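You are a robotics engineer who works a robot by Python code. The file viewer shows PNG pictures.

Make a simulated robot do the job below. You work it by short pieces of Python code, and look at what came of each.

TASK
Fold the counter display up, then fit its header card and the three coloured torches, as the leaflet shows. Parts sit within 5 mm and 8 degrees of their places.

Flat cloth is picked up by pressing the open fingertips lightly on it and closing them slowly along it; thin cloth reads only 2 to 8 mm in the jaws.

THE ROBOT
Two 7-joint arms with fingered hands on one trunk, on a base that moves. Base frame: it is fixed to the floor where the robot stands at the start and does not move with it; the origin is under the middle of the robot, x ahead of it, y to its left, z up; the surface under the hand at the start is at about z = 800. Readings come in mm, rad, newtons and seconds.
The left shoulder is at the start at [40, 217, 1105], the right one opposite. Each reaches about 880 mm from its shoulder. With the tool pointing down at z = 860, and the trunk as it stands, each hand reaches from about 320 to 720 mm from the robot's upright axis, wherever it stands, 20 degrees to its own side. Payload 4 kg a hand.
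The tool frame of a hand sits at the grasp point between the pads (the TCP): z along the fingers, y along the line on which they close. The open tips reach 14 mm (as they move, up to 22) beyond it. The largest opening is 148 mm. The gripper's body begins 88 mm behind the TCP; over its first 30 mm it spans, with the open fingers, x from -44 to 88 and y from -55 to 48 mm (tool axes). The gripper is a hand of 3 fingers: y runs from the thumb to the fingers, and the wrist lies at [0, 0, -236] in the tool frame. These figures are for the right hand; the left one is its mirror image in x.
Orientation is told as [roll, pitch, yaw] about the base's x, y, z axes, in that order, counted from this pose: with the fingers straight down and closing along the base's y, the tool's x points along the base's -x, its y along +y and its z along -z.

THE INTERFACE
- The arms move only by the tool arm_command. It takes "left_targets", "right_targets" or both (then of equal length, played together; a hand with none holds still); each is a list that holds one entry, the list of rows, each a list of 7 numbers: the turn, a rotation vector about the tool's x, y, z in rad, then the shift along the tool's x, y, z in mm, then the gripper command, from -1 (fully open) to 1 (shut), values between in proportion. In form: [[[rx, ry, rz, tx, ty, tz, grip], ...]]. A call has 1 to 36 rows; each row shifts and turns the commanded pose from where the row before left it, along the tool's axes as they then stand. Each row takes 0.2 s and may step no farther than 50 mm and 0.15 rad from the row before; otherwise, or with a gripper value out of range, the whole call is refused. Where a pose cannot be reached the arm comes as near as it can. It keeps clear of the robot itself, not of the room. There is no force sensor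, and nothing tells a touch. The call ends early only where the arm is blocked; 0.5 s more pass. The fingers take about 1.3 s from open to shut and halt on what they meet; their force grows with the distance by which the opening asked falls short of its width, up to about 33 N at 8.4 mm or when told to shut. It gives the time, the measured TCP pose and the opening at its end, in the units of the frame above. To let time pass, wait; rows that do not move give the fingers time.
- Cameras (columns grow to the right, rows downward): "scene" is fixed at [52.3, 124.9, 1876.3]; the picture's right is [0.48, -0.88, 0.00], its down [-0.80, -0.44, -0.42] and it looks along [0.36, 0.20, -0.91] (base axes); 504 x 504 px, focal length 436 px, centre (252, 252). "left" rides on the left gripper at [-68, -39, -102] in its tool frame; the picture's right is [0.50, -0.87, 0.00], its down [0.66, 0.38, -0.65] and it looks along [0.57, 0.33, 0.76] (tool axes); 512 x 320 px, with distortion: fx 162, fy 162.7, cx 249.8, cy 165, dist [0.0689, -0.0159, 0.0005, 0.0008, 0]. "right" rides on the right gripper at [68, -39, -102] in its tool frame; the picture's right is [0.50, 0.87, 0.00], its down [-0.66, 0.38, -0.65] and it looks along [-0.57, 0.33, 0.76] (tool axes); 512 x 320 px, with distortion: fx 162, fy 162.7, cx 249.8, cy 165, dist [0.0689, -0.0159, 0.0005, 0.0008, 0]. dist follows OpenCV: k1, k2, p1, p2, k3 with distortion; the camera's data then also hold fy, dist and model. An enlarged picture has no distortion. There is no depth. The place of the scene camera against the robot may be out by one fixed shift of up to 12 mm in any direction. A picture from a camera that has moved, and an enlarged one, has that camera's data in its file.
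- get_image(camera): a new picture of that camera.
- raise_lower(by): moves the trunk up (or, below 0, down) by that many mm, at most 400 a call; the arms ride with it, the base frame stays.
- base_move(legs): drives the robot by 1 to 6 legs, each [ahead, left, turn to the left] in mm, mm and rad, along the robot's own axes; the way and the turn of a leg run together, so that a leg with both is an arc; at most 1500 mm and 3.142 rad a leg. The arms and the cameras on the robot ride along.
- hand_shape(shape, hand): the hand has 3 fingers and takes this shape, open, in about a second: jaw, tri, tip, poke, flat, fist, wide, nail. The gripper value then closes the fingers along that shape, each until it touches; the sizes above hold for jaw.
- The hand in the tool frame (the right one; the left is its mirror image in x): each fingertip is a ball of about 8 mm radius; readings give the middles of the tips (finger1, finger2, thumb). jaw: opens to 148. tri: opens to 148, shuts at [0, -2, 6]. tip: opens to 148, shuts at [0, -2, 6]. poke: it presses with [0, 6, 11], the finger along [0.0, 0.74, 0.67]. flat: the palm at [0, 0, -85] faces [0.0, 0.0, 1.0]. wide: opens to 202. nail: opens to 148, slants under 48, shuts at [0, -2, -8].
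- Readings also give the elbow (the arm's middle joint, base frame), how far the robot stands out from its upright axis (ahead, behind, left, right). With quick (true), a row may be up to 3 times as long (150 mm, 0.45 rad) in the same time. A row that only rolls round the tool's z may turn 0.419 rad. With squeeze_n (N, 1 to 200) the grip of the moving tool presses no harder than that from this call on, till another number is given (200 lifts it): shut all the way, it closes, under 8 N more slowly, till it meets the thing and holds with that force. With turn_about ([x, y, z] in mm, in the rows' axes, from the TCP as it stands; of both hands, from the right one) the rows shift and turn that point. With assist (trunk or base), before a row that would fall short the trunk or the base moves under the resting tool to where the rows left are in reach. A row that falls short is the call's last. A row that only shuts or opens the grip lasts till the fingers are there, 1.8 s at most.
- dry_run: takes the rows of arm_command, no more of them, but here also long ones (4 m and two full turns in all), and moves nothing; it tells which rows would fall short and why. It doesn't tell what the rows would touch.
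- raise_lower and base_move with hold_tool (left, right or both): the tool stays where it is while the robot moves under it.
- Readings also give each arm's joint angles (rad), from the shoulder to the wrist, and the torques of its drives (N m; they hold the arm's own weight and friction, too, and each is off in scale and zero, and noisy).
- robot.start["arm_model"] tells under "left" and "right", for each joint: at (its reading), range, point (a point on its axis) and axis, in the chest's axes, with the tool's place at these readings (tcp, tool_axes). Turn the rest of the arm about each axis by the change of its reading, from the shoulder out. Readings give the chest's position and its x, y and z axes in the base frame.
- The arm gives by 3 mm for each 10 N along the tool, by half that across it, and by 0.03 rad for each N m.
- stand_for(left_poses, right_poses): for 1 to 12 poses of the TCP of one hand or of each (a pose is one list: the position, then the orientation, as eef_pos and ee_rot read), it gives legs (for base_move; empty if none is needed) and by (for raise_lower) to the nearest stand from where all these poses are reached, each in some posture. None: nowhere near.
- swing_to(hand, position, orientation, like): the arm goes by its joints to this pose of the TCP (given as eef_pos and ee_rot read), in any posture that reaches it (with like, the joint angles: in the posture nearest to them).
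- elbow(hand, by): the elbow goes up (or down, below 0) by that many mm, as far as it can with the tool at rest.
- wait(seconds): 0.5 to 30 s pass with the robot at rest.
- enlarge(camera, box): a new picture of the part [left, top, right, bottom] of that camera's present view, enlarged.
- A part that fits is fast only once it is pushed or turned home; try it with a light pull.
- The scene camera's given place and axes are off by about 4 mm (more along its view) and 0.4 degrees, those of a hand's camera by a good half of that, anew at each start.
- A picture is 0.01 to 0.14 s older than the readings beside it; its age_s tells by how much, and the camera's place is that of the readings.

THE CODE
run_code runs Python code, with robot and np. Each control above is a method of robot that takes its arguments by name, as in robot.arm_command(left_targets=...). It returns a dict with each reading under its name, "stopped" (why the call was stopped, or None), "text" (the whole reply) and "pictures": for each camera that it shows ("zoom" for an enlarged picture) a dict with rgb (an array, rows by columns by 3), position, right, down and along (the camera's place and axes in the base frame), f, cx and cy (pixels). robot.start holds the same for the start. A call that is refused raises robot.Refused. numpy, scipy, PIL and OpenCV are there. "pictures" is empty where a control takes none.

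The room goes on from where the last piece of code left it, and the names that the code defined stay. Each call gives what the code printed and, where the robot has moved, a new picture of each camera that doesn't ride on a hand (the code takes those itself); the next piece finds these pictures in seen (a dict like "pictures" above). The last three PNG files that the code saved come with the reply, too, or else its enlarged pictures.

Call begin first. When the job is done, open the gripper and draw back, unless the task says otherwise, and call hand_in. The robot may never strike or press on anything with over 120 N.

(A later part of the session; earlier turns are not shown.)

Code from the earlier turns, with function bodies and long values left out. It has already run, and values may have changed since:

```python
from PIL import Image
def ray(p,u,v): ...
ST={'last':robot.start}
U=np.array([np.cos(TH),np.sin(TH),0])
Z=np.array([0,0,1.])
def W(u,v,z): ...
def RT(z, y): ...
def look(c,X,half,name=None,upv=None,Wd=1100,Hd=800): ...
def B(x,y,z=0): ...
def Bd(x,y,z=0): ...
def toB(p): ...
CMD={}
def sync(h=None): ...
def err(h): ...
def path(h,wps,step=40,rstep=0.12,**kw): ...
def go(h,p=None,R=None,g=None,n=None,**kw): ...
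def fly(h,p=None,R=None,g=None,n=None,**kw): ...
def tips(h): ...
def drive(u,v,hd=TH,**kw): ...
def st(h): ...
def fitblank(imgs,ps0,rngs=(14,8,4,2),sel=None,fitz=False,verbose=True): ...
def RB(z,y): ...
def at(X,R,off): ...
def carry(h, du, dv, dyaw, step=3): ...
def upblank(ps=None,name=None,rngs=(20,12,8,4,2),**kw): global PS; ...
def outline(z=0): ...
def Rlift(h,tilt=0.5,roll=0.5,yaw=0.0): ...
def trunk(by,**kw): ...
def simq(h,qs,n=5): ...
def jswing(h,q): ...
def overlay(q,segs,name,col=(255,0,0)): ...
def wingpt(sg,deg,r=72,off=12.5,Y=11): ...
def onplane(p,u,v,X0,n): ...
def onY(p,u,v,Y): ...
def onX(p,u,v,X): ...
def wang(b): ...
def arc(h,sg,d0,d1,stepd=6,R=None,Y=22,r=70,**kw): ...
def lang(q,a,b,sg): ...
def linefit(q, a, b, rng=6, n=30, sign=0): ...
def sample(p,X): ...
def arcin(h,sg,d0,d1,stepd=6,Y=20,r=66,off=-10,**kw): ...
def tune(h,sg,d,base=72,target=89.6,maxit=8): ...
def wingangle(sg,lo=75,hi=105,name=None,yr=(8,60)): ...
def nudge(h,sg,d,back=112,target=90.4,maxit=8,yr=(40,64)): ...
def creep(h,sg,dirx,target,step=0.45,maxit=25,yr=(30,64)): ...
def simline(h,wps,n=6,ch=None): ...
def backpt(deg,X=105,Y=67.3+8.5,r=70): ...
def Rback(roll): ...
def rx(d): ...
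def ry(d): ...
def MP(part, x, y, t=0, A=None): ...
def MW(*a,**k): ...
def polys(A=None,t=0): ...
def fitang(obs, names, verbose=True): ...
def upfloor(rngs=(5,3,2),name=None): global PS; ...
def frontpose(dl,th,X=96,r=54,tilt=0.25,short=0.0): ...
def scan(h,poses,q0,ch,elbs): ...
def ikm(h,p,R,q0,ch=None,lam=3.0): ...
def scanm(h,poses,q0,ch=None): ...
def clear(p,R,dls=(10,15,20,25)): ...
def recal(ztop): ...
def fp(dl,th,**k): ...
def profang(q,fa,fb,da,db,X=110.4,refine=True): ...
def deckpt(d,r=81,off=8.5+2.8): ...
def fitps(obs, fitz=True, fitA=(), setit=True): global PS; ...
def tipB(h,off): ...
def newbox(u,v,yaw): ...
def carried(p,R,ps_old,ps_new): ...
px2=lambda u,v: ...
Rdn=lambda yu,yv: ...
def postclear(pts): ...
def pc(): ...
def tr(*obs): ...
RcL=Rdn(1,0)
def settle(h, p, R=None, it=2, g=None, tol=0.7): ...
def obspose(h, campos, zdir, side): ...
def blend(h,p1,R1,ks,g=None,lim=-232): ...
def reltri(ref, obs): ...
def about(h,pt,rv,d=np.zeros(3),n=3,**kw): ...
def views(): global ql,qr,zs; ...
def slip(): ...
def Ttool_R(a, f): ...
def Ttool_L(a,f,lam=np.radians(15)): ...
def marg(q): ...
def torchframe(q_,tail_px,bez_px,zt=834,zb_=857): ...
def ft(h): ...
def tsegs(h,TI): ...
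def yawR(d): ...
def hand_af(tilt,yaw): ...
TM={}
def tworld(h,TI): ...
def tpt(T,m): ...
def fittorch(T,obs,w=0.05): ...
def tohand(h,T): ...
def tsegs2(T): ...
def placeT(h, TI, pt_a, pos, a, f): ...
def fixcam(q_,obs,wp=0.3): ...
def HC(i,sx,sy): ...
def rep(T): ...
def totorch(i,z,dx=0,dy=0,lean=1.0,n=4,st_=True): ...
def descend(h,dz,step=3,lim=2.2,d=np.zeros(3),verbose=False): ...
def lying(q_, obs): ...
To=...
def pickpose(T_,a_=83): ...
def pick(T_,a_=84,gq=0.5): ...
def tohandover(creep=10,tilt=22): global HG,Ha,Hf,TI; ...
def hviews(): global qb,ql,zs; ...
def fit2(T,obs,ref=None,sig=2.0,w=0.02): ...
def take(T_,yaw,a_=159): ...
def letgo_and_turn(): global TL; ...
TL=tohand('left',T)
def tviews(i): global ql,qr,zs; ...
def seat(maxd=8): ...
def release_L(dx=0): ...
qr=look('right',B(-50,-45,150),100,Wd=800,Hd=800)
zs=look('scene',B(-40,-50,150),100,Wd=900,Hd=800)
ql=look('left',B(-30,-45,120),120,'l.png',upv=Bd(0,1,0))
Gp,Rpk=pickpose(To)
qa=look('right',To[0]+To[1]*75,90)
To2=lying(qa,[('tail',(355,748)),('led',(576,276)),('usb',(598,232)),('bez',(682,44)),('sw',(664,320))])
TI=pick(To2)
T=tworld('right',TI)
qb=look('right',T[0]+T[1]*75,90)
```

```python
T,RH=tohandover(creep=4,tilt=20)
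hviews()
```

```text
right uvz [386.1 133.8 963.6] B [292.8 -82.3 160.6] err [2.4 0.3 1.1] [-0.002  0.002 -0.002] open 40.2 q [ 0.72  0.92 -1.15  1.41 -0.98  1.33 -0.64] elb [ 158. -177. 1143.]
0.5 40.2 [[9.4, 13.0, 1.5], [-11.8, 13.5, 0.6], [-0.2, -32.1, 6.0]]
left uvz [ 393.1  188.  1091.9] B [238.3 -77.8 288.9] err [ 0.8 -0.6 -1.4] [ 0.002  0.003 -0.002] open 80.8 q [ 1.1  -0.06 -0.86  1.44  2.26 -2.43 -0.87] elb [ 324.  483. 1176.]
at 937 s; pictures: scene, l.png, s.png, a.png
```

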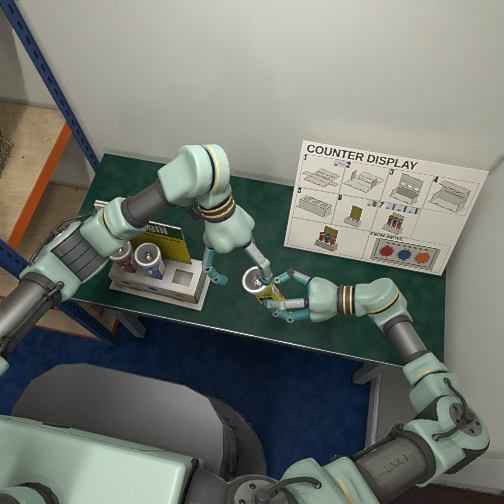

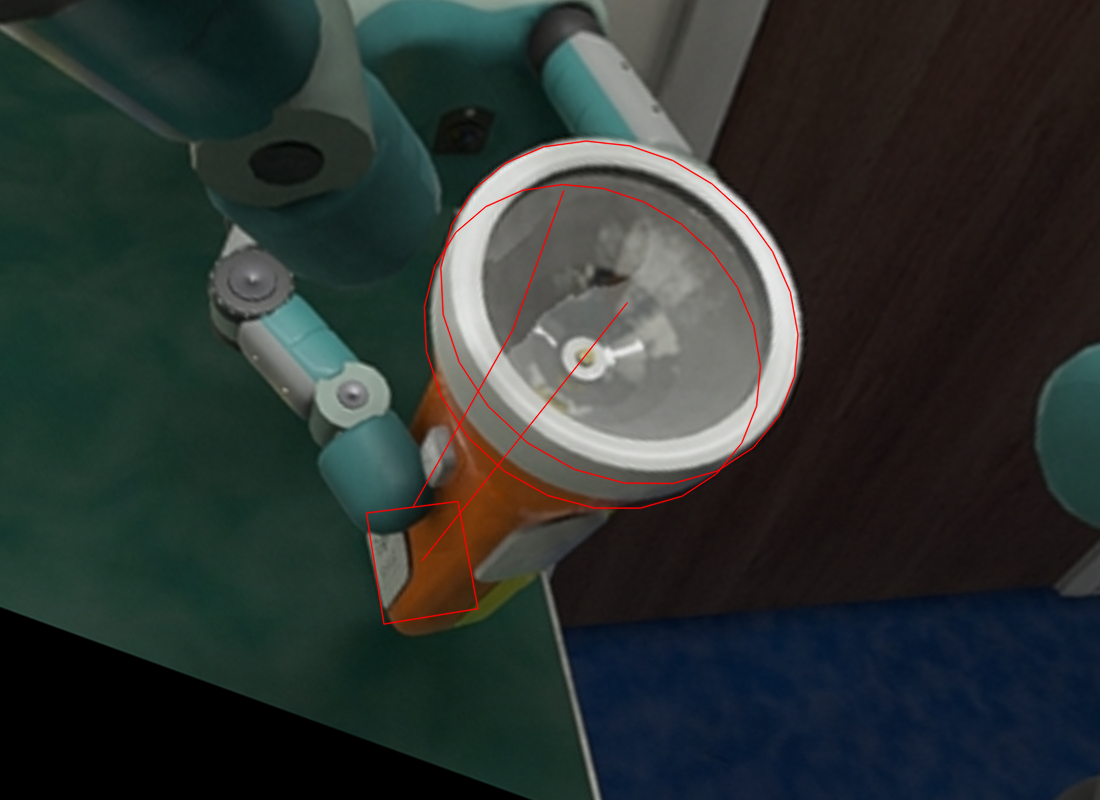

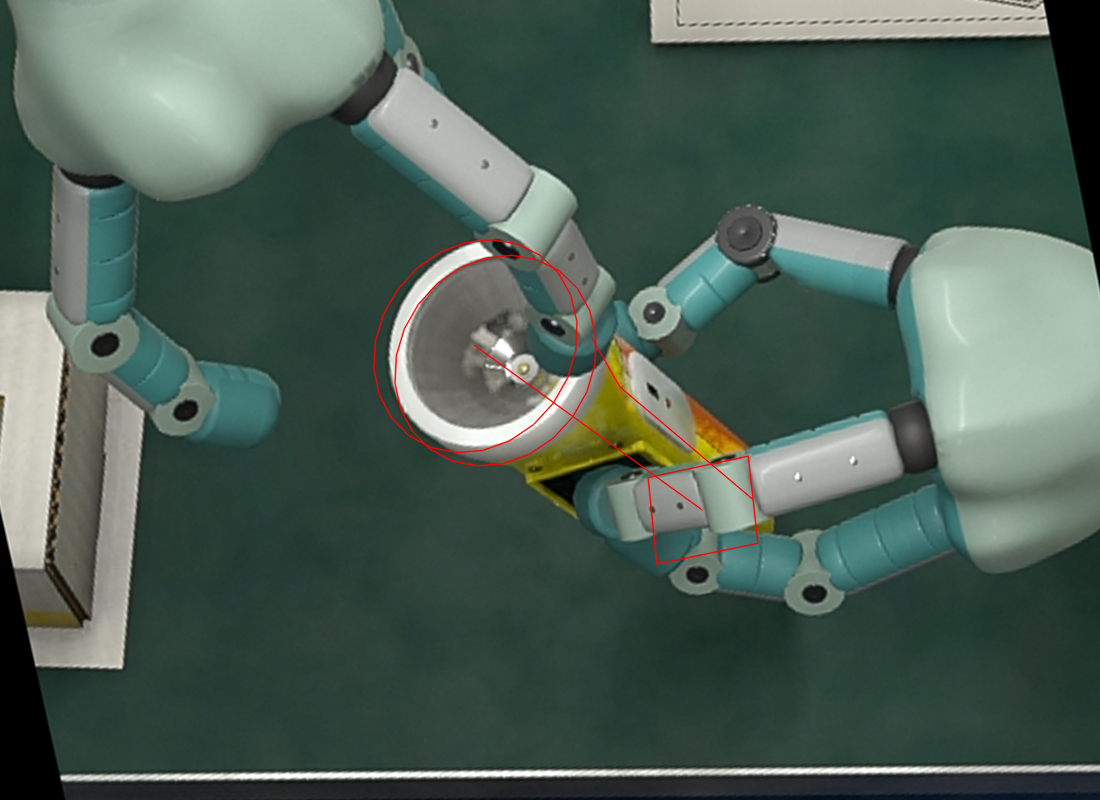

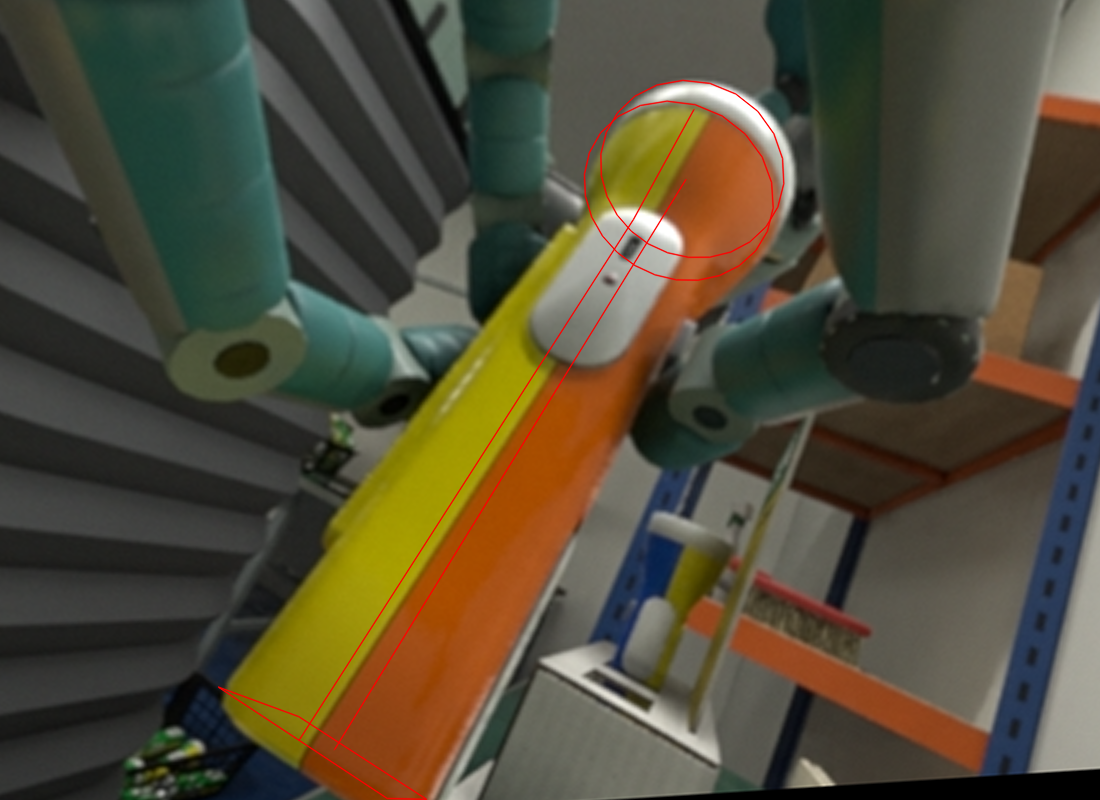

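```python
obs=[(ql,'top',(628,302)),(ql,'tailR',(454,627)),(ql,'sw',(435,457)),(zs,'top',(489,341)),(zs,'led',(668,402)),(zs,'usb',(653,390)),(qb,'tail',(301,767)),(qb,'bez',(708,113)),(qb,'led',(609,278)),(qb,'usb',(630,248))]
T=fit2(T,obs,ref=ql)
print({k:np.round(v,3) for k,v in tohand('right',T).items()})
take(T,-8)
ft('right')
hviews()
```

```text
shift [-1.9 -1.8 -1.5] rot [-0.1  2.6  5.1] res [0.2 1.  0.4 2.3 0.9 0.7 0.7 0.6 0.6 0.2] offs [-0.3  0.1 -0.   3.  -2.8  1.   3.8  0.7 -0.5]
{'o': array([86.346, -5.575,  1.131]), 'a': array([-0.999, -0.005,  0.051]), 'f': array([ 0.01 , -0.995,  0.095])}
settled [ 0.2  0.1 -0.1] [-0.002  0.001  0.003]
0.20000000000000004 59.7 [[-32.1, 18.4, 6.3], [32.5, 18.3, 6.5], [-0.3, -38.2, 5.6]]
0.3 55.1 [[-29.0, 16.8, 5.1], [29.4, 15.7, 4.4], [-0.3, -35.3, 5.0]]
0.39 54.5 [[-26.4, 15.5, 4.9], [29.4, 15.7, 4.4], [0.1, -34.1, 4.9]]
0.5 40.3 [[8.6, 11.6, 0.8], [-11.8, 13.5, 0.6], [-0.2, -32.1, 6.0]]
at 944 s; pictures: scene, l.png, s.png, a.png
```

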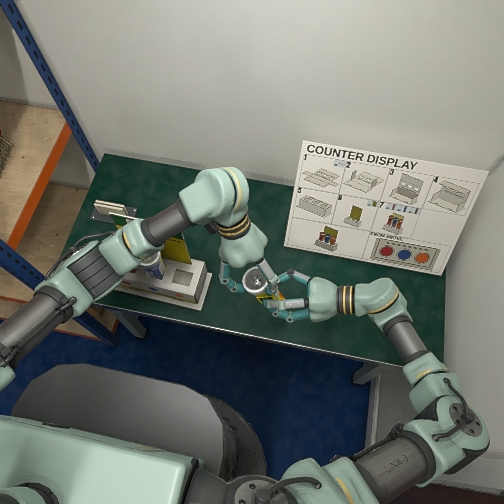

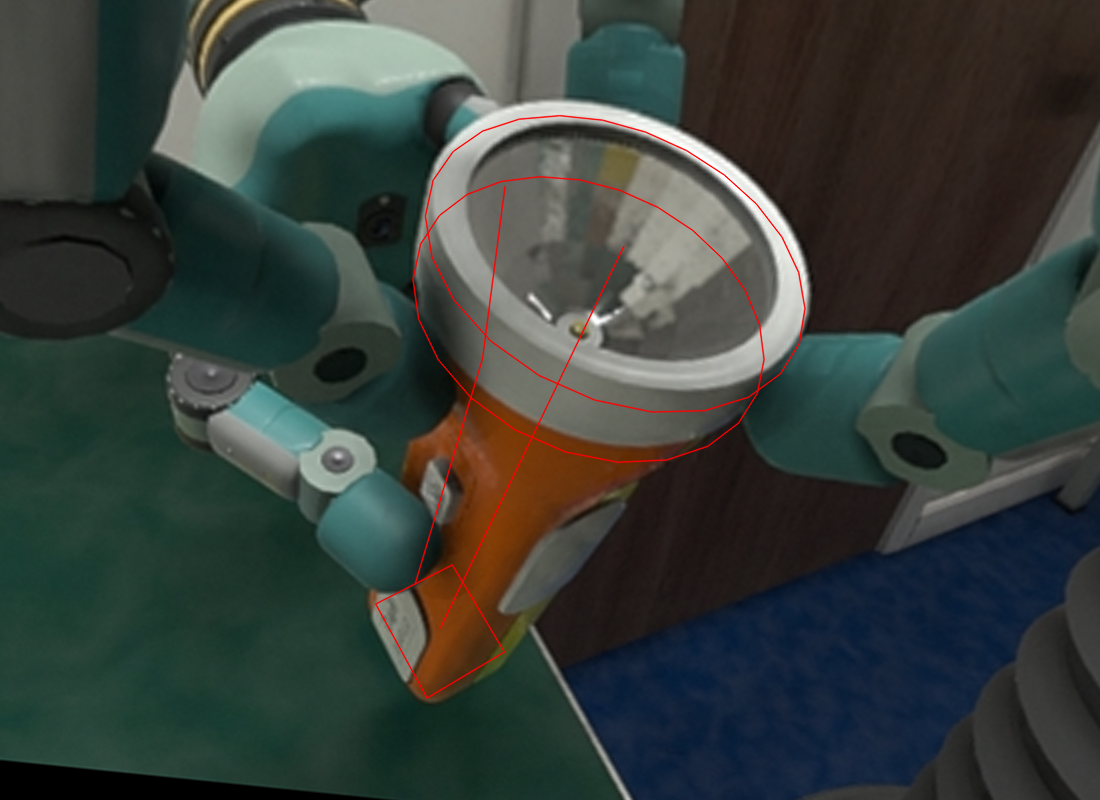

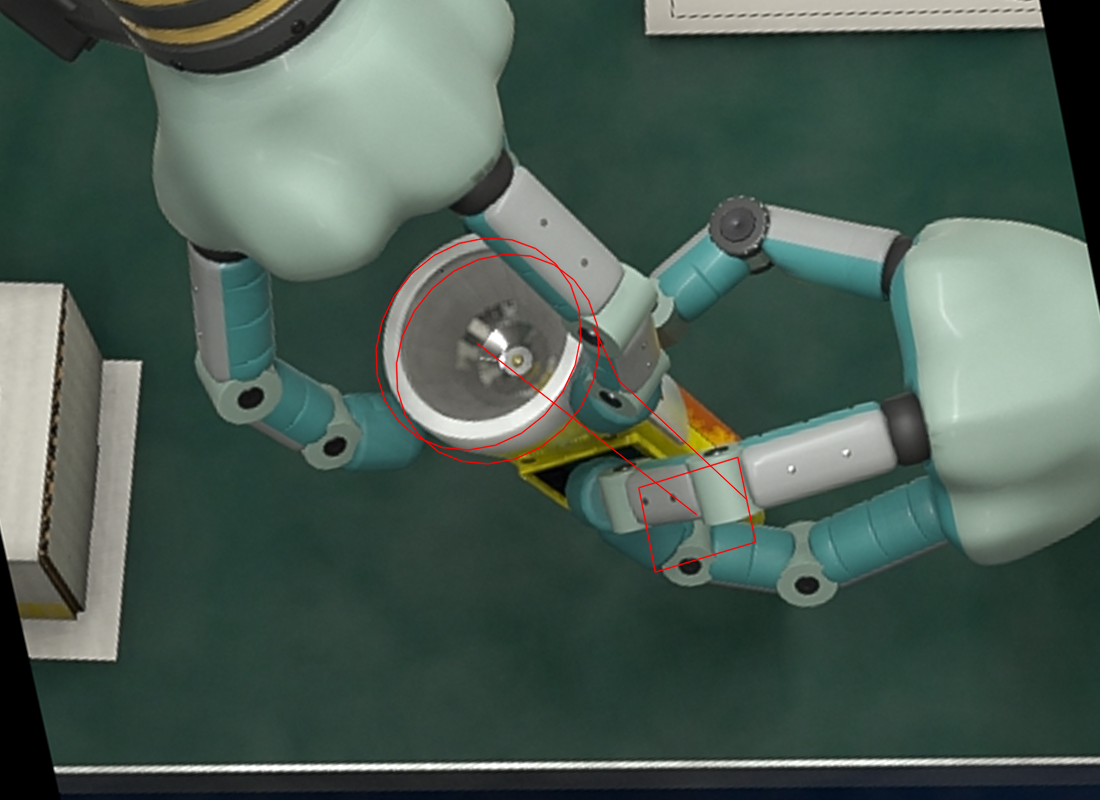

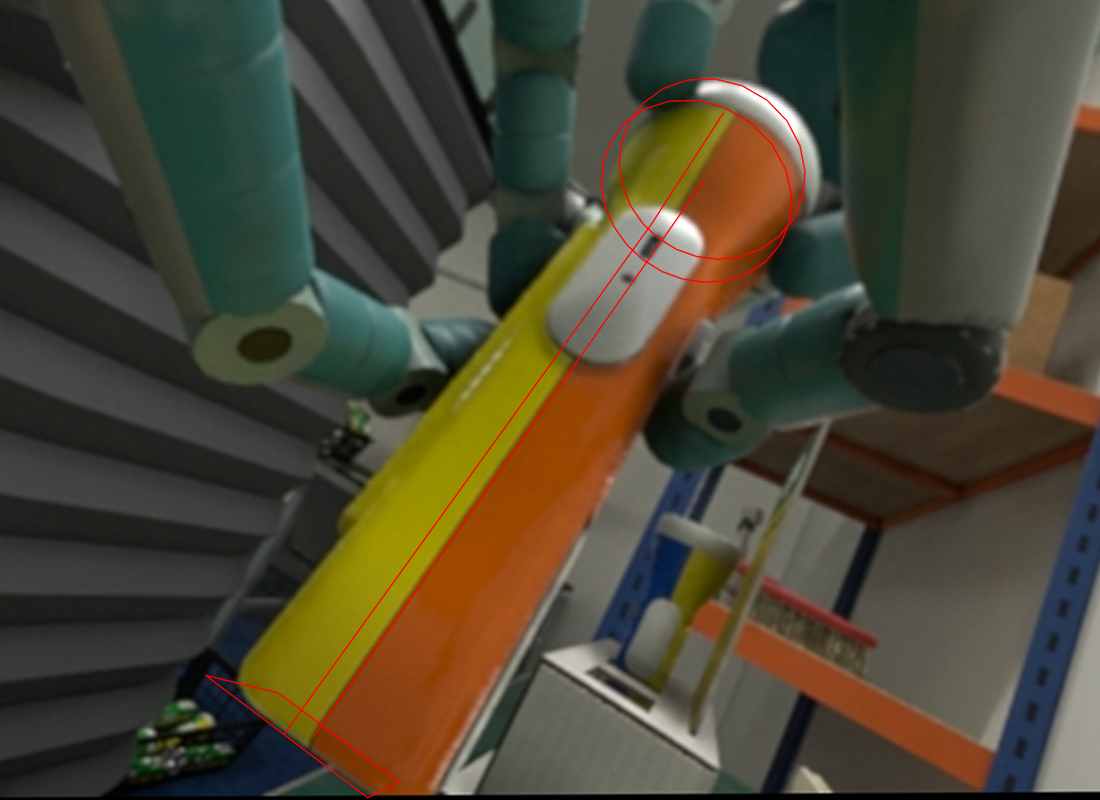

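```python
TL=tohand('left',T);TL['o']=TL['o']+np.array([0,0.3,1.5]);print({k:np.round(v,3) for k,v in TL.items()})
letgo_and_turn()
go('left',*placeT('left',TL,0,B(190,-55,100),Z,Bd(0,-1,0)),None,3)
drive(-85,305)
go('left',*placeT('left',TL,0,B(76,-64,98),Z,Bd(0,-1,0)),None,8)
go('left',*placeT('left',TL,0,B(72,-60,84),Z,Bd(0,-1,0)),None,3);print(pc())
po,Ro=obspose('right',B(305,-70,155),Bd(-0.72,0.22,-0.66),Bd(0.2,1,0))
sync('right')
fly('right',po+Z*45+Bd(30,0,0),Ro,0.8,None)
fly('right',po,Ro,0.8,3)
T=tworld('left',TL);rep(T)
qr=look('right',B(70,-58,130),100);overlay(qr,tsegs2(T),'r.png')
zs=look('scene',B(60,-55,120),100);overlay(zs,tsegs2(T),'s.png')
ql=look('left',B(70,-55,80),60,upv=Bd(0,1,0));overlay(ql,tsegs2(T),'l.png')
```

```text
{'o': array([  0.475, -46.139, 159.53 ]), 'a': array([ 0.   ,  0.294, -0.956]), 'f': array([-0.137, -0.947, -0.291])}
0.39 54.4 [[-26.4, 15.5, 4.9], [29.4, 15.7, 4.4], [0.1, -34.1, 4.9]]
right uvz [390.9  62.4 998. ] B [364.  -74.3 195. ] err [-2.1  0.  -0.8] [ 0.005 -0.007  0.001] open 74.0 q [ 0.78  1.02 -1.16  1.32 -0.98  1.55 -0.76] elb [ 152. -204. 1175.]
left uvz [ 381.9  214.9 1080.4] B [212.  -90.2 277.4] err [-0.2 -0.1  1.4] [0.005 0.003 0.005] open 54.2 q [ 1.68  0.01 -1.73  1.87  1.85 -1.71  2.24] elb [ 352.  502. 1356.]
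0.39 54.2 [[-26.4, 15.5, 4.9], [29.4, 15.7, 4.4], [0.1, -34.1, 4.9]]
left uvz [ 414.4  235.4 1067.1] B [190.  -58.7 264.1] err [-0.9  0.2 -1.9] [0.004 0.003 0.003] open 54.2 q [ 1.64  0.08 -1.73  1.82  1.81 -1.7   2.12] elb [ 355.  527. 1339.]
base [-86.171 305.153   0.   ] 0.295 None [525.0, 276.0, 280.0, 585.0]
left uvz [ 410.4  351.5 1066.4] B [ 74.2 -68.  263.4] err [-1.   2.  -0.6] [0.004 0.003 0.003] open 54.2 q [ 1.61  0.4  -1.72  1.96  1.76 -1.66  1.92] elb [ 299.  638. 1331.]
left uvz [ 414.3  354.1 1052.8] B [ 71.4 -64.2 249.8] err [-1.3  0.8 -0.2] [0.004 0.003 0.003] open 54.2 q [ 1.58  0.41 -1.72  1.95  1.72 -1.65  1.9 ] elb [ 302.  641. 1321.]
151
right uvz [346.1 186.6 932.3] B [ 241.9 -124.7  129.3] err [-1.3  0.1  0.4] [-0.004  0.003  0.001] open 15.1 q [ 0.78  0.97 -1.33  2.   -2.03  0.64 -0.09] elb [ 122. -194. 1165.]
right uvz [347.5 217.9 887.8] B [ 210.5 -124.7   84.8] err [-1.2  1.6  0.9] [ 0.    -0.004  0.003] open 14.2 q [ 0.72  0.86 -1.36  1.9  -2.12  0.58 -0.04] elb [ 133. -171. 1129.]
tail [ 70.4 -61.7  83.8] top [ 70.9 -61.3 254.8] yaw 0.2
at 964 s; pictures: scene, r.png, s.png, l.png
```

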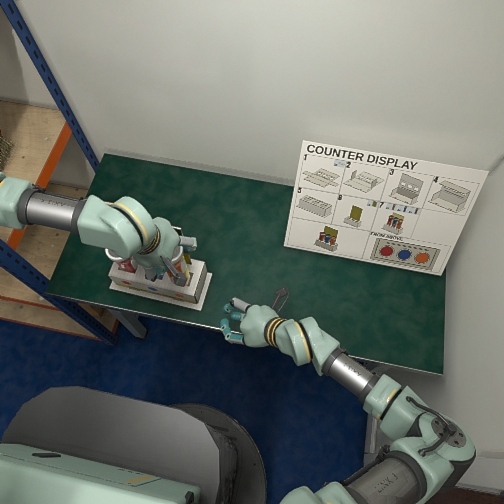

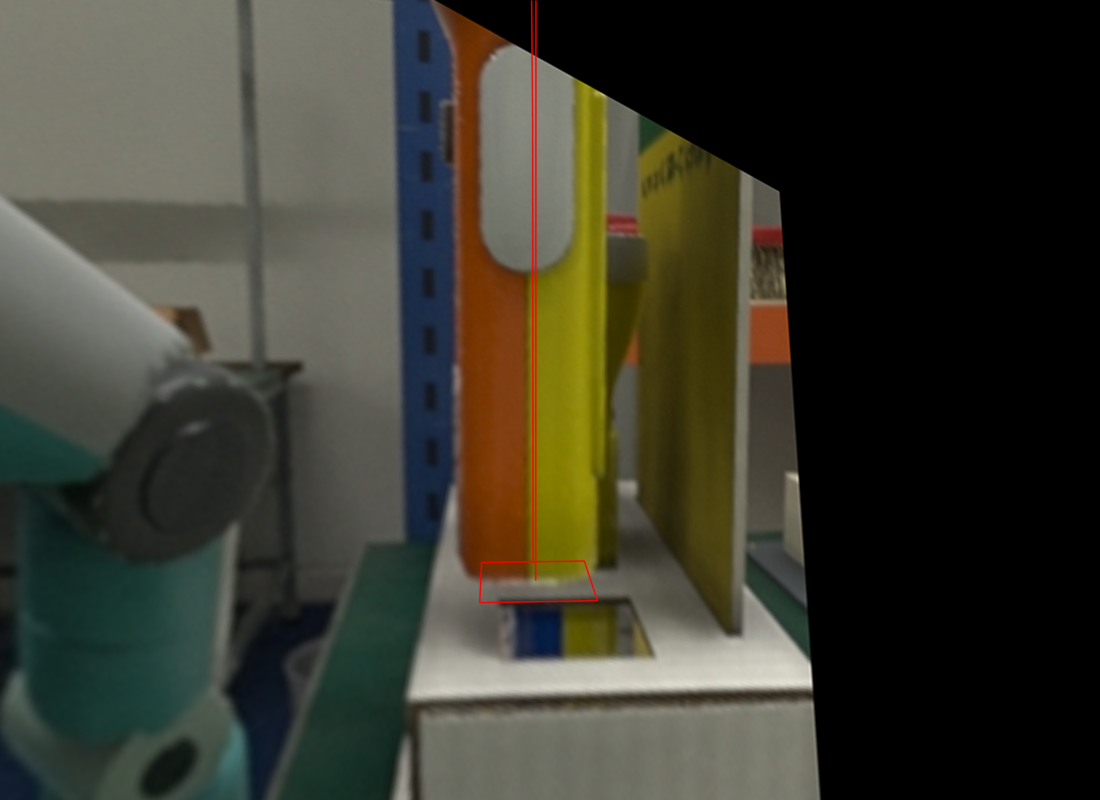

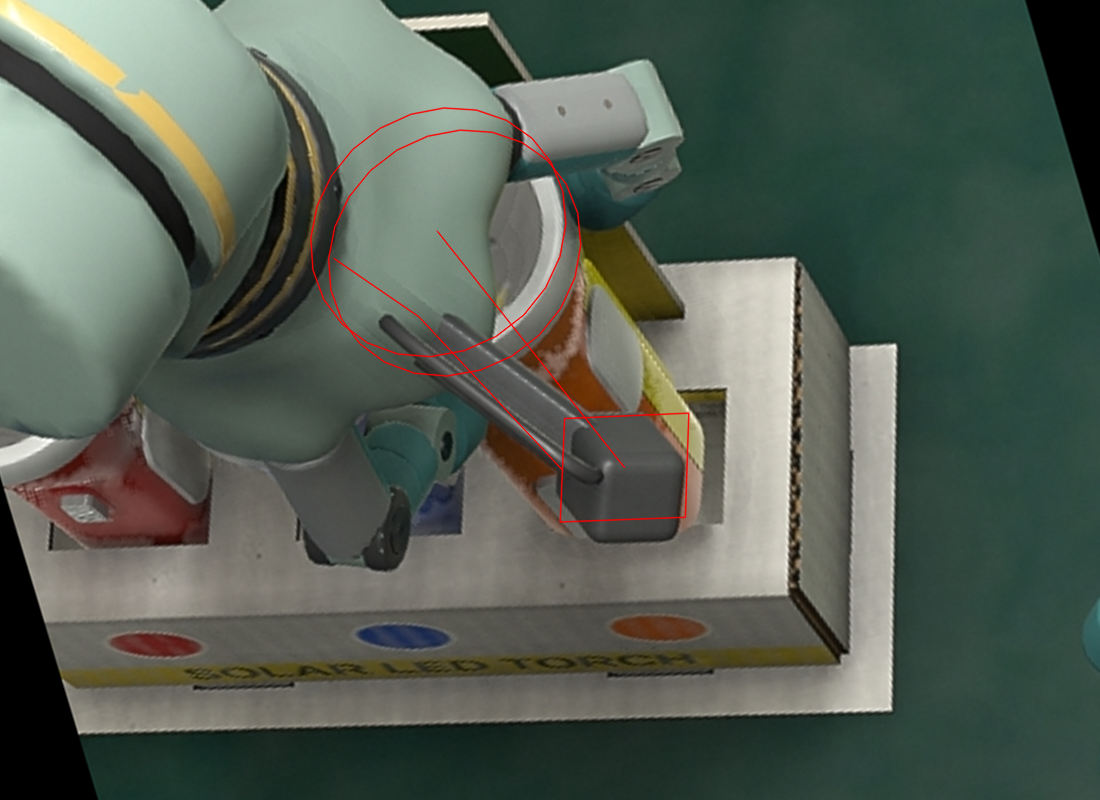

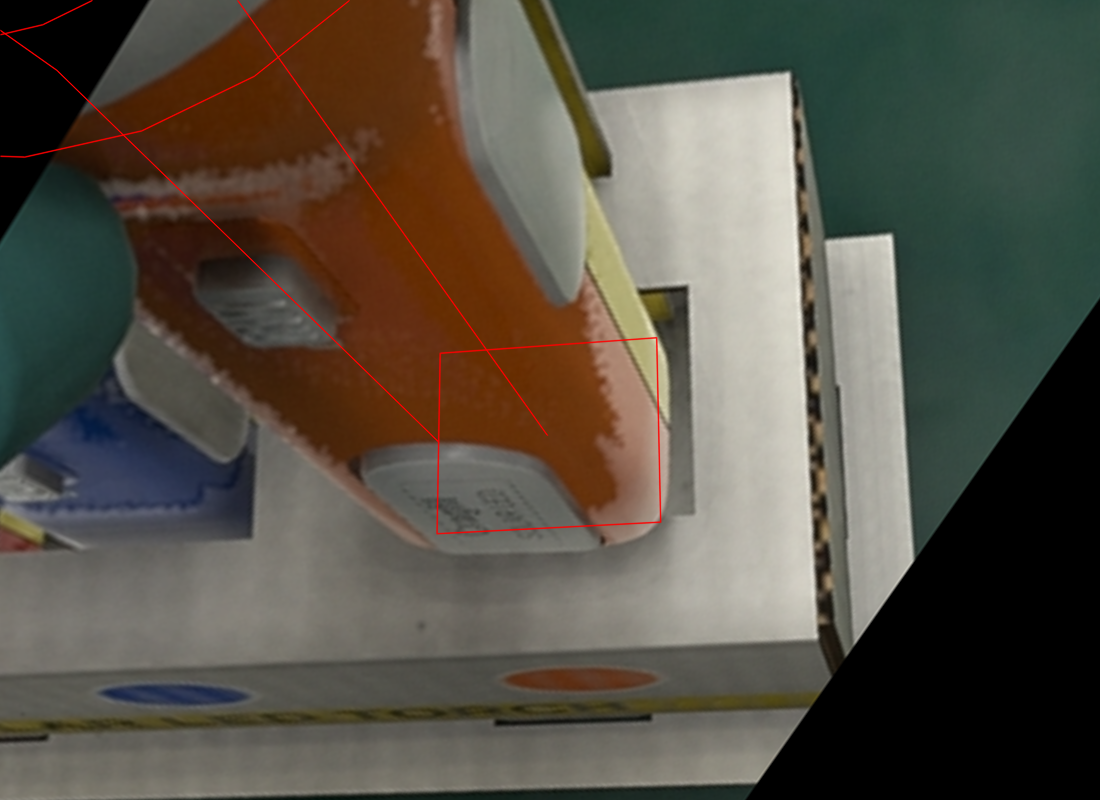

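```python
print(TM)
rep(tworld('left',TL))
tviews(1)
```

```text
{'led': array([97.237, -0.117, 20.3  ]), 'usb': array([108.816,  -0.081,  20.3  ]), 'ovT': array([73.74 ,  0.462, 20.   ]), 'ovH': array([122.828,   0.342,  20.   ]), 'sw': array([106.76 ,  19.783,  -0.   ]), 'lab': array([ 4.753, 17.949,  0.   ]), 'tail': array([ 1.,  0., 19.]), 'bez': array([158.,   0.,  28.]), 'top': array([170.,   0.,   0.]), 'tailFL': array([  0. ,  13. , -15.5]), 'tailR': array([  1.,   0., -19.]), 'ovTR': array([ 71. ,   0. , -22.5]), 'ovHR': array([123.5,   0. , -22. ]), 'bezR': array([158.,   0., -28.]), 'ovHRb': array([124. ,   0. , -20.5]), 'labR': array([  4.5,  16. , -11.5])}
tail [ 70.4 -61.7  83.8] top [ 70.9 -61.3 254.8] yaw 0.2
at 964 s; pictures: v.png
```

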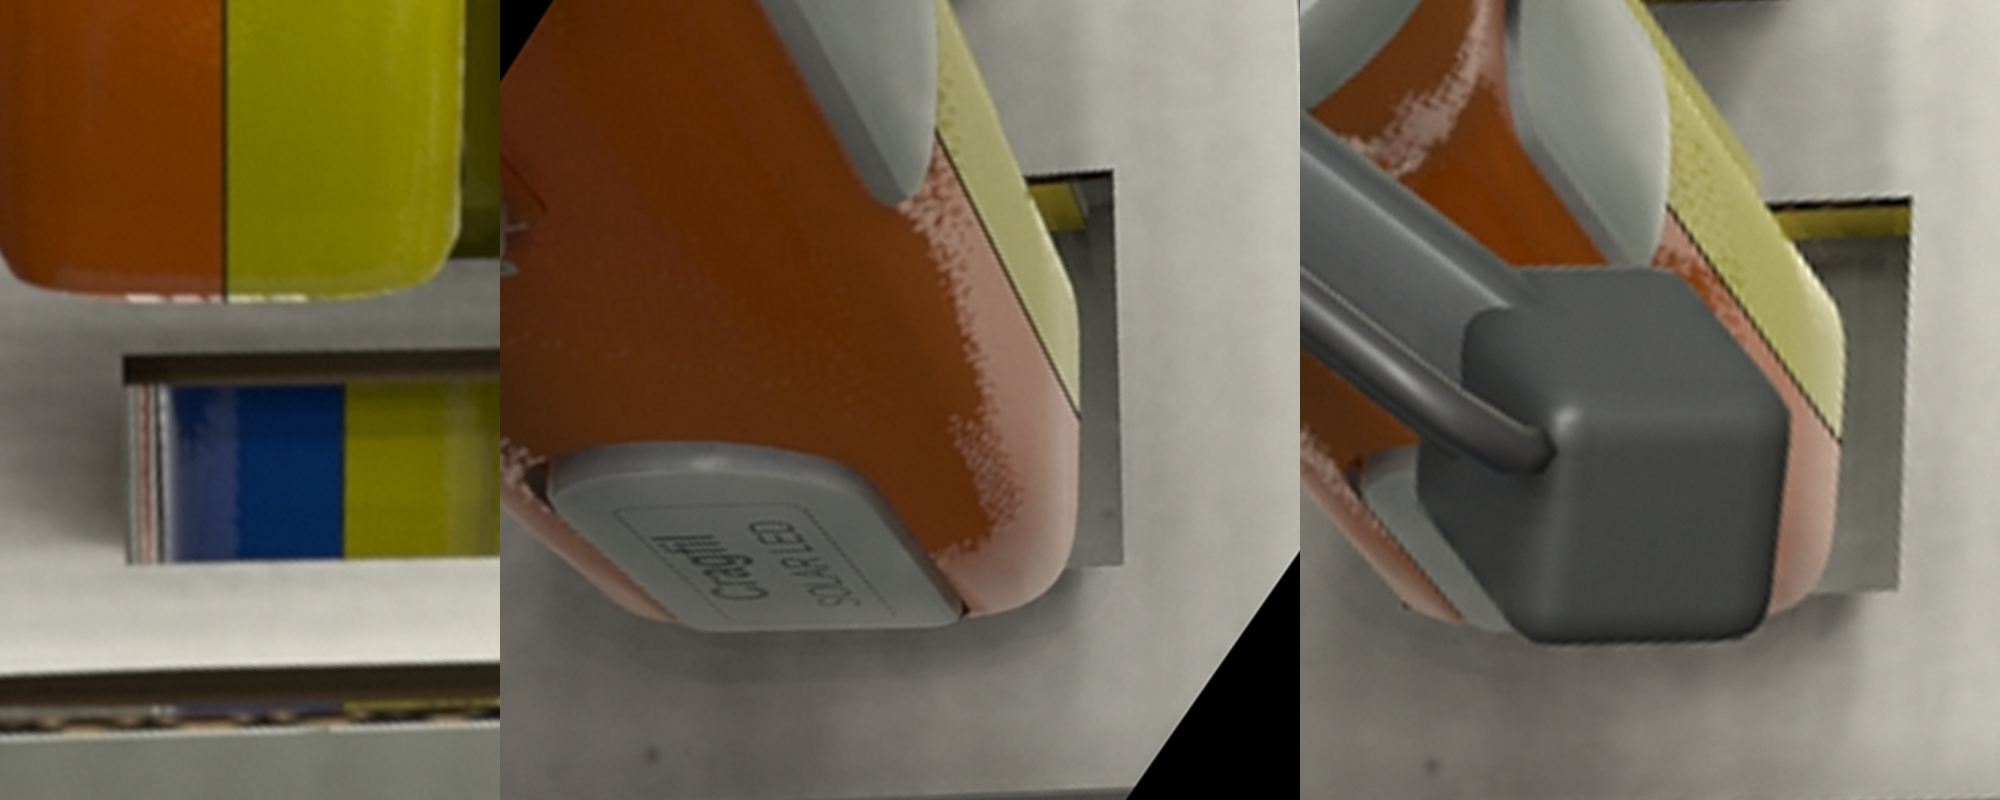

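```python
totorch(1,73,dx=-0.5,dy=0.8,lean=1.5,n=4)
rep(tworld('left',TL)); ft('left'); print(pc())
tviews(1)
```

```text
settled [ 0.7 -0.7 -0.3] [-0.005 -0.    -0.005]
tail [ 71.3 -53.6  72.7] top [ 70.4 -57.9 243.6] yaw -0.3
0.39 54.2 [[-26.4, 15.5, 4.9], [29.4, 15.7, 4.4], [0.1, -34.1, 4.9]]
148
at 967 s; pictures: scene, v.png
```

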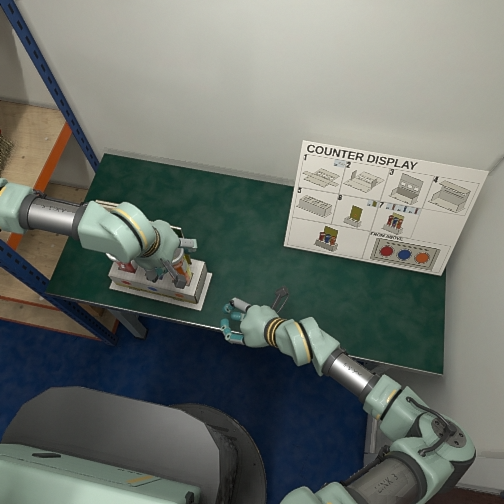

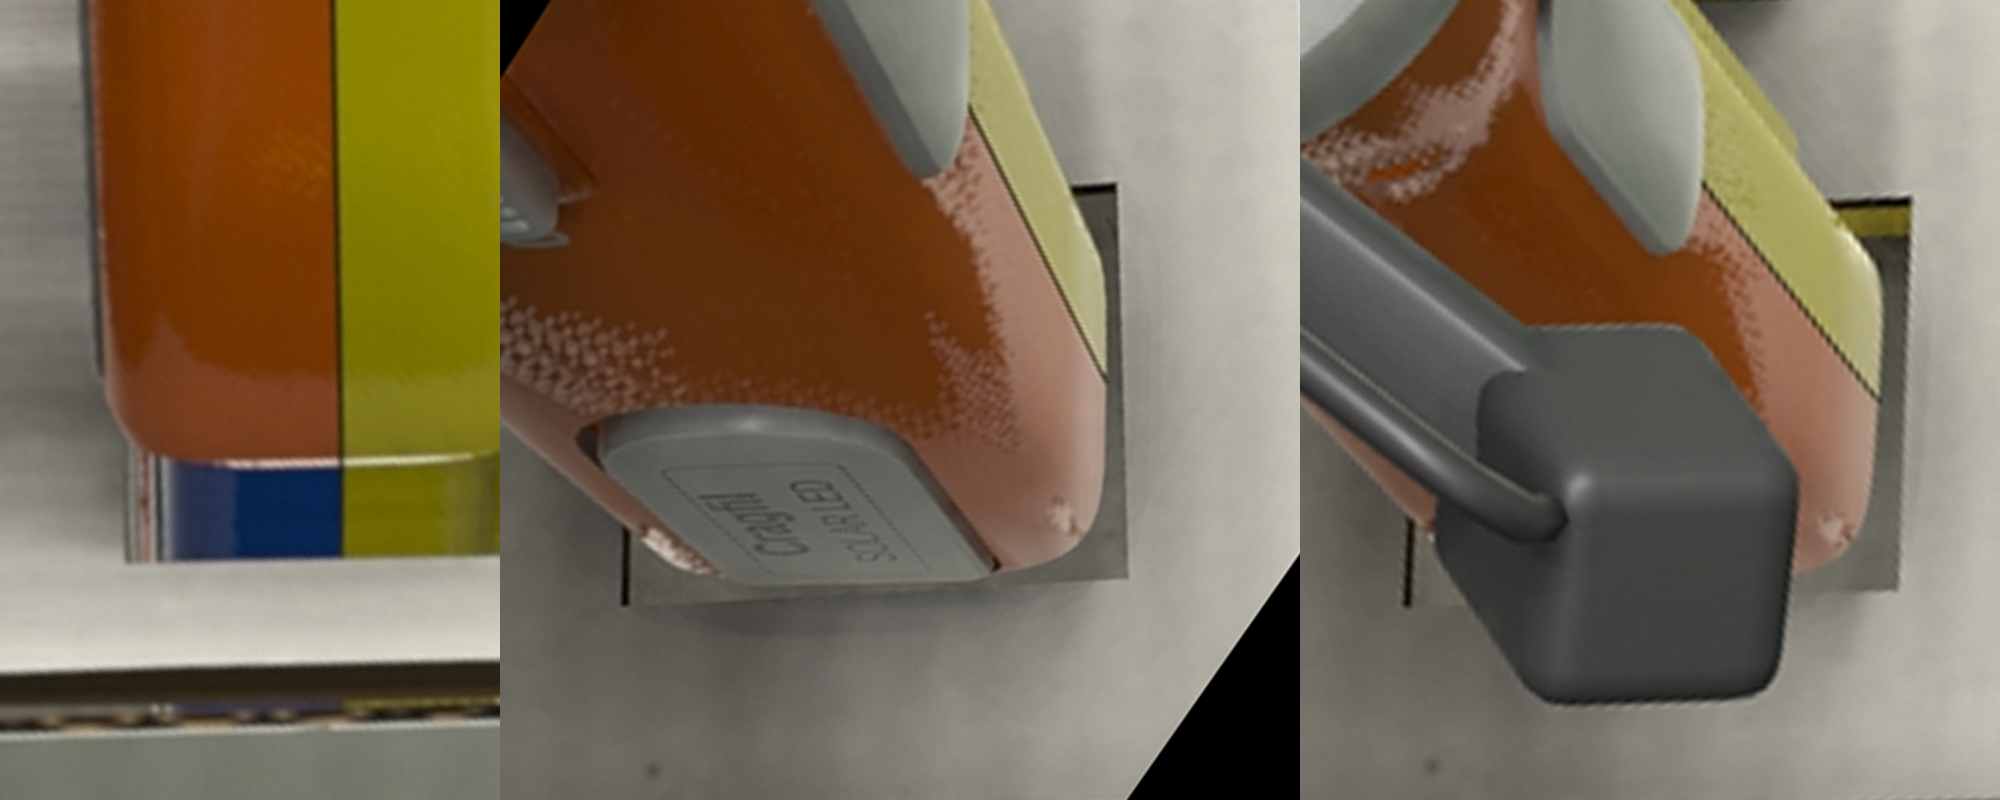

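```python
qr=look('right',B(70.2,-55,75),34,Wd=900,Hd=800)
Image.fromarray(qr['rgb']).save('r.png')
qlf=fixcam(ql,[(HC(1,1,-1),(628,577)),(HC(1,1,1),(617,184)),(HC(1,-1,-1),(122,605))])
zsf=fixcam(zs,[(HC(1,1,-1),(597,591)),(HC(1,1,1),(611,200)),(HC(1,-1,-1),(104,605))])
for sx,sy in [(1,-1),(1,1),(-1,-1)]: print(np.round(toB(HC(1,sx,sy)),1))
T=tworld('left',TL)
for nm,q,px in [('L tailR',qlf,(606,381)),('S tailR',zsf,(579,402)),('L labR',qlf,(498,570)),('L labL',qlf,(225,584))]:
    o_,d_=ray(q,*px)
    for zz in (73,75,78):
        s=(B(0,0,zz)[2]-o_[2])/d_[2]; print(nm,zz,np.round(toB(o_+s*d_),1))
print(np.round(toB(tpt(T,TM['tailR'])),1),np.round(toB(tpt(T,TM['labR'])),1))
```

```text
cam shift [ 0.9  0.4 -2.5] deg [-0.5   0.17 -0.29] rms 0.6
cam shift [ 0.6  0.8 -1.7] deg [ 0.05  0.06 -0.12] rms 1.4
[ 92.8 -73.2  68.9]
[ 92.8 -36.8  68.9]
[ 47.6 -73.2  68.9]
L tailR 73 [ 91.9 -56.6  73. ]
L tailR 75 [ 92.1 -57.3  75. ]
L tailR 78 [ 92.4 -58.3  78. ]
S tailR 73 [ 91.6 -56.9  73. ]
S tailR 75 [ 92.1 -57.6  75. ]
S tailR 78 [ 92.8 -58.5  78. ]
L labR 73 [ 82.1 -73.   73. ]
L labR 75 [ 82.4 -73.5  75. ]
L labR 78 [ 82.9 -74.3  78. ]
L labL 73 [ 58.  -72.9  73. ]
L labL 75 [ 58.5 -73.4  75. ]
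L labL 78 [ 59.3 -74.2  78. ]
[ 90.3 -53.8  73.8] [ 82.7 -69.8  76.8]
at 967 s; pictures: r.png
```

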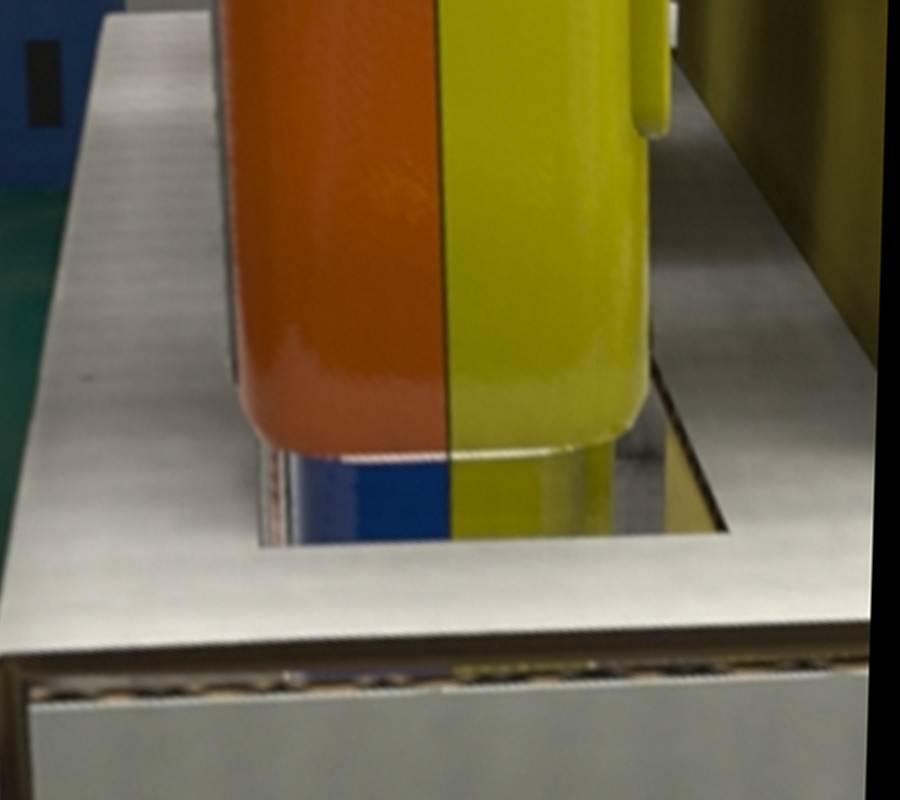

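```python
T=tworld('left',TL)
piv=T[0]+T[1]*160
tail=T[0]+Bd(1.8,-3.9,0.8)
a_=(piv-tail)/np.linalg.norm(piv-tail);f_=T[2]-a_*(T[2]@a_);f_/=np.linalg.norm(f_)
TL_old=dict(TL)
TL=tohand('left',(tail,a_,f_));rep(tworld('left',TL))
totorch(1,72.5,dx=0,dy=0,lean=1.3,n=4)
rep(tworld('left',TL)); ft('left')
def tviews(i):
    global qr,ql,zs
    qr=look('right',B(70.2*i,-55,75),36,Wd=700,Hd=800)
    ql=look('left',B(70.2*i,-55,70),36,Wd=700,Hd=800,upv=Bd(0,1,0))
    zs=look('scene',B(70.2*i,-55,70),36,Wd=600,Hd=800)
    Image.fromarray(np.hstack([qr['rgb'],ql['rgb'],zs['rgb']])).save('v.png')
tviews(1)
```

```text
tail [ 73.1 -57.5  73.5] top [ 70.3 -57.7 244.5] yaw -0.3
settled [ 0.1  0.3 -0.6] [ 0.003 -0.003  0.002]
tail [ 69.5 -54.2  71.9] top [ 69.9 -58.7 242.8] yaw 0.1
0.39 54.6 [[-26.4, 15.5, 4.9], [29.4, 15.7, 4.4], [0.1, -34.1, 4.9]]
at 968 s; pictures: scene, v.png
```

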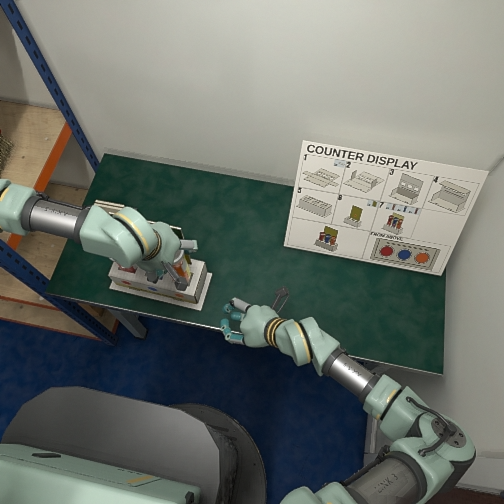

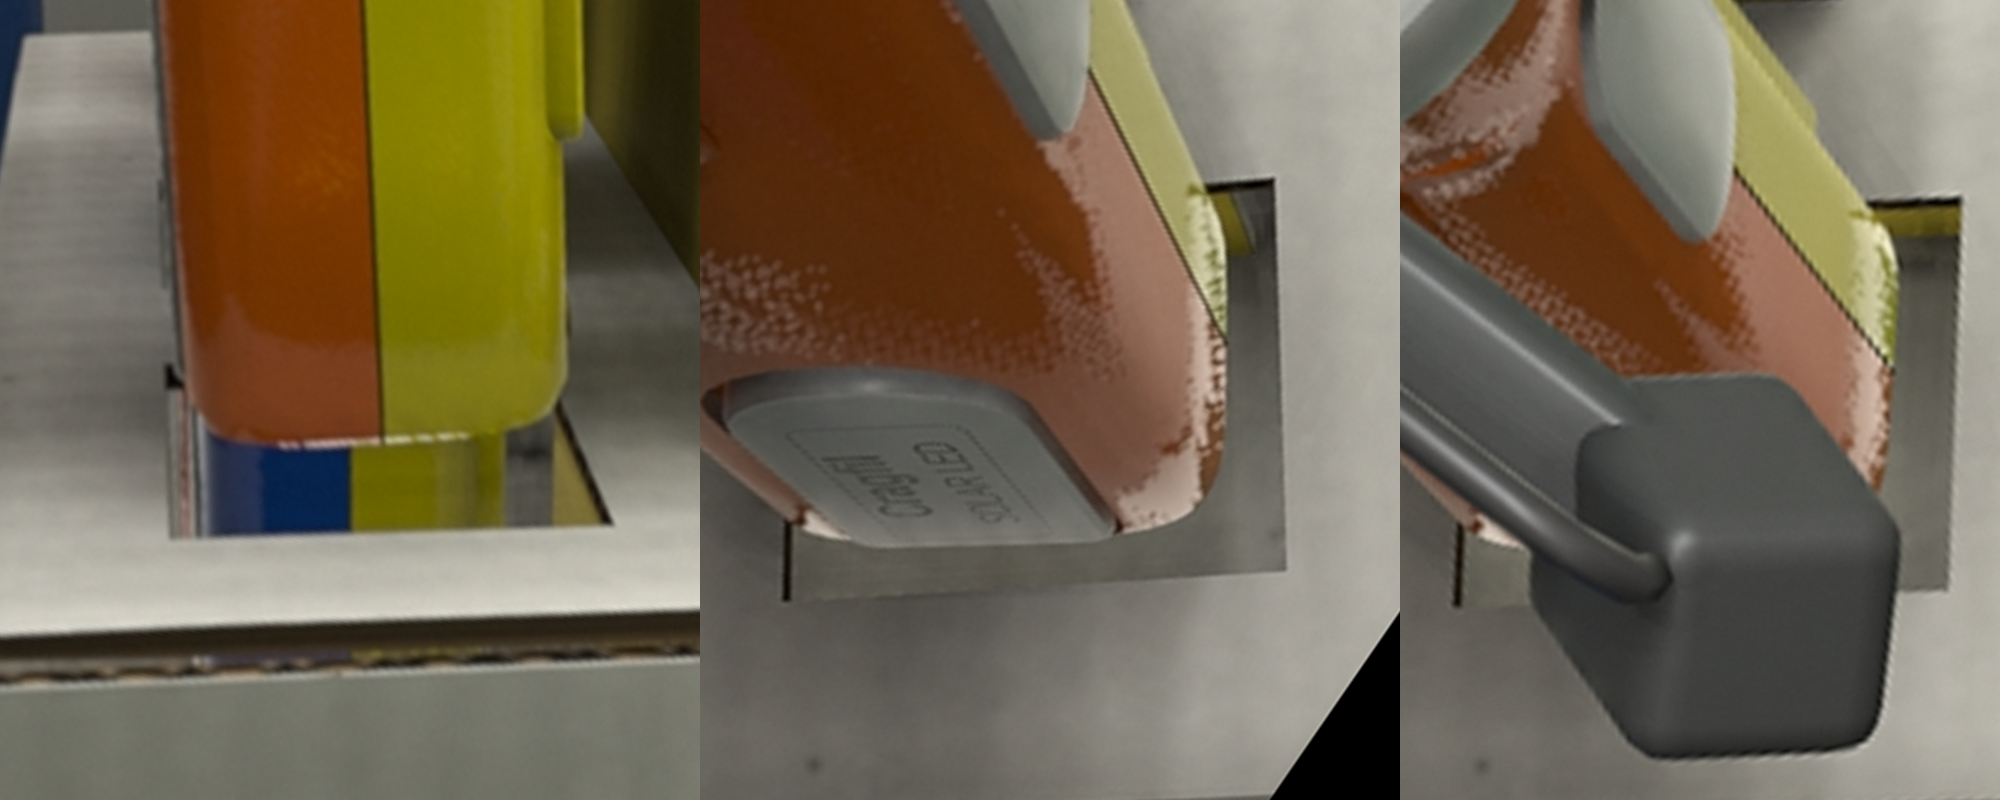

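```python
ok=descend('left',10,step=2.5,lim=1.8,verbose=True);print(ok)
rep(tworld('left',TL)); ft('left')
tviews(1)
```

```text
[-2.3  1.1  0.1] [ 0.4  0.  -0.3 -0.4]
[-1.9  0.2  0.9] [ 0.5 -0.1 -0.5 -0.3]
resistance 1 [-1.9  0.2  0.9] [ 0.5 -0.1 -0.5 -0.3  0.  -0.  -0.1]
False
tail [ 70.6 -53.6  69.3] top [ 70.8 -58.7 240.2] yaw 0.1
0.39 54.6 [[-26.4, 15.5, 4.9], [29.4, 15.7, 4.4], [0.1, -34.1, 4.9]]
at 970 s; pictures: scene, v.png
```

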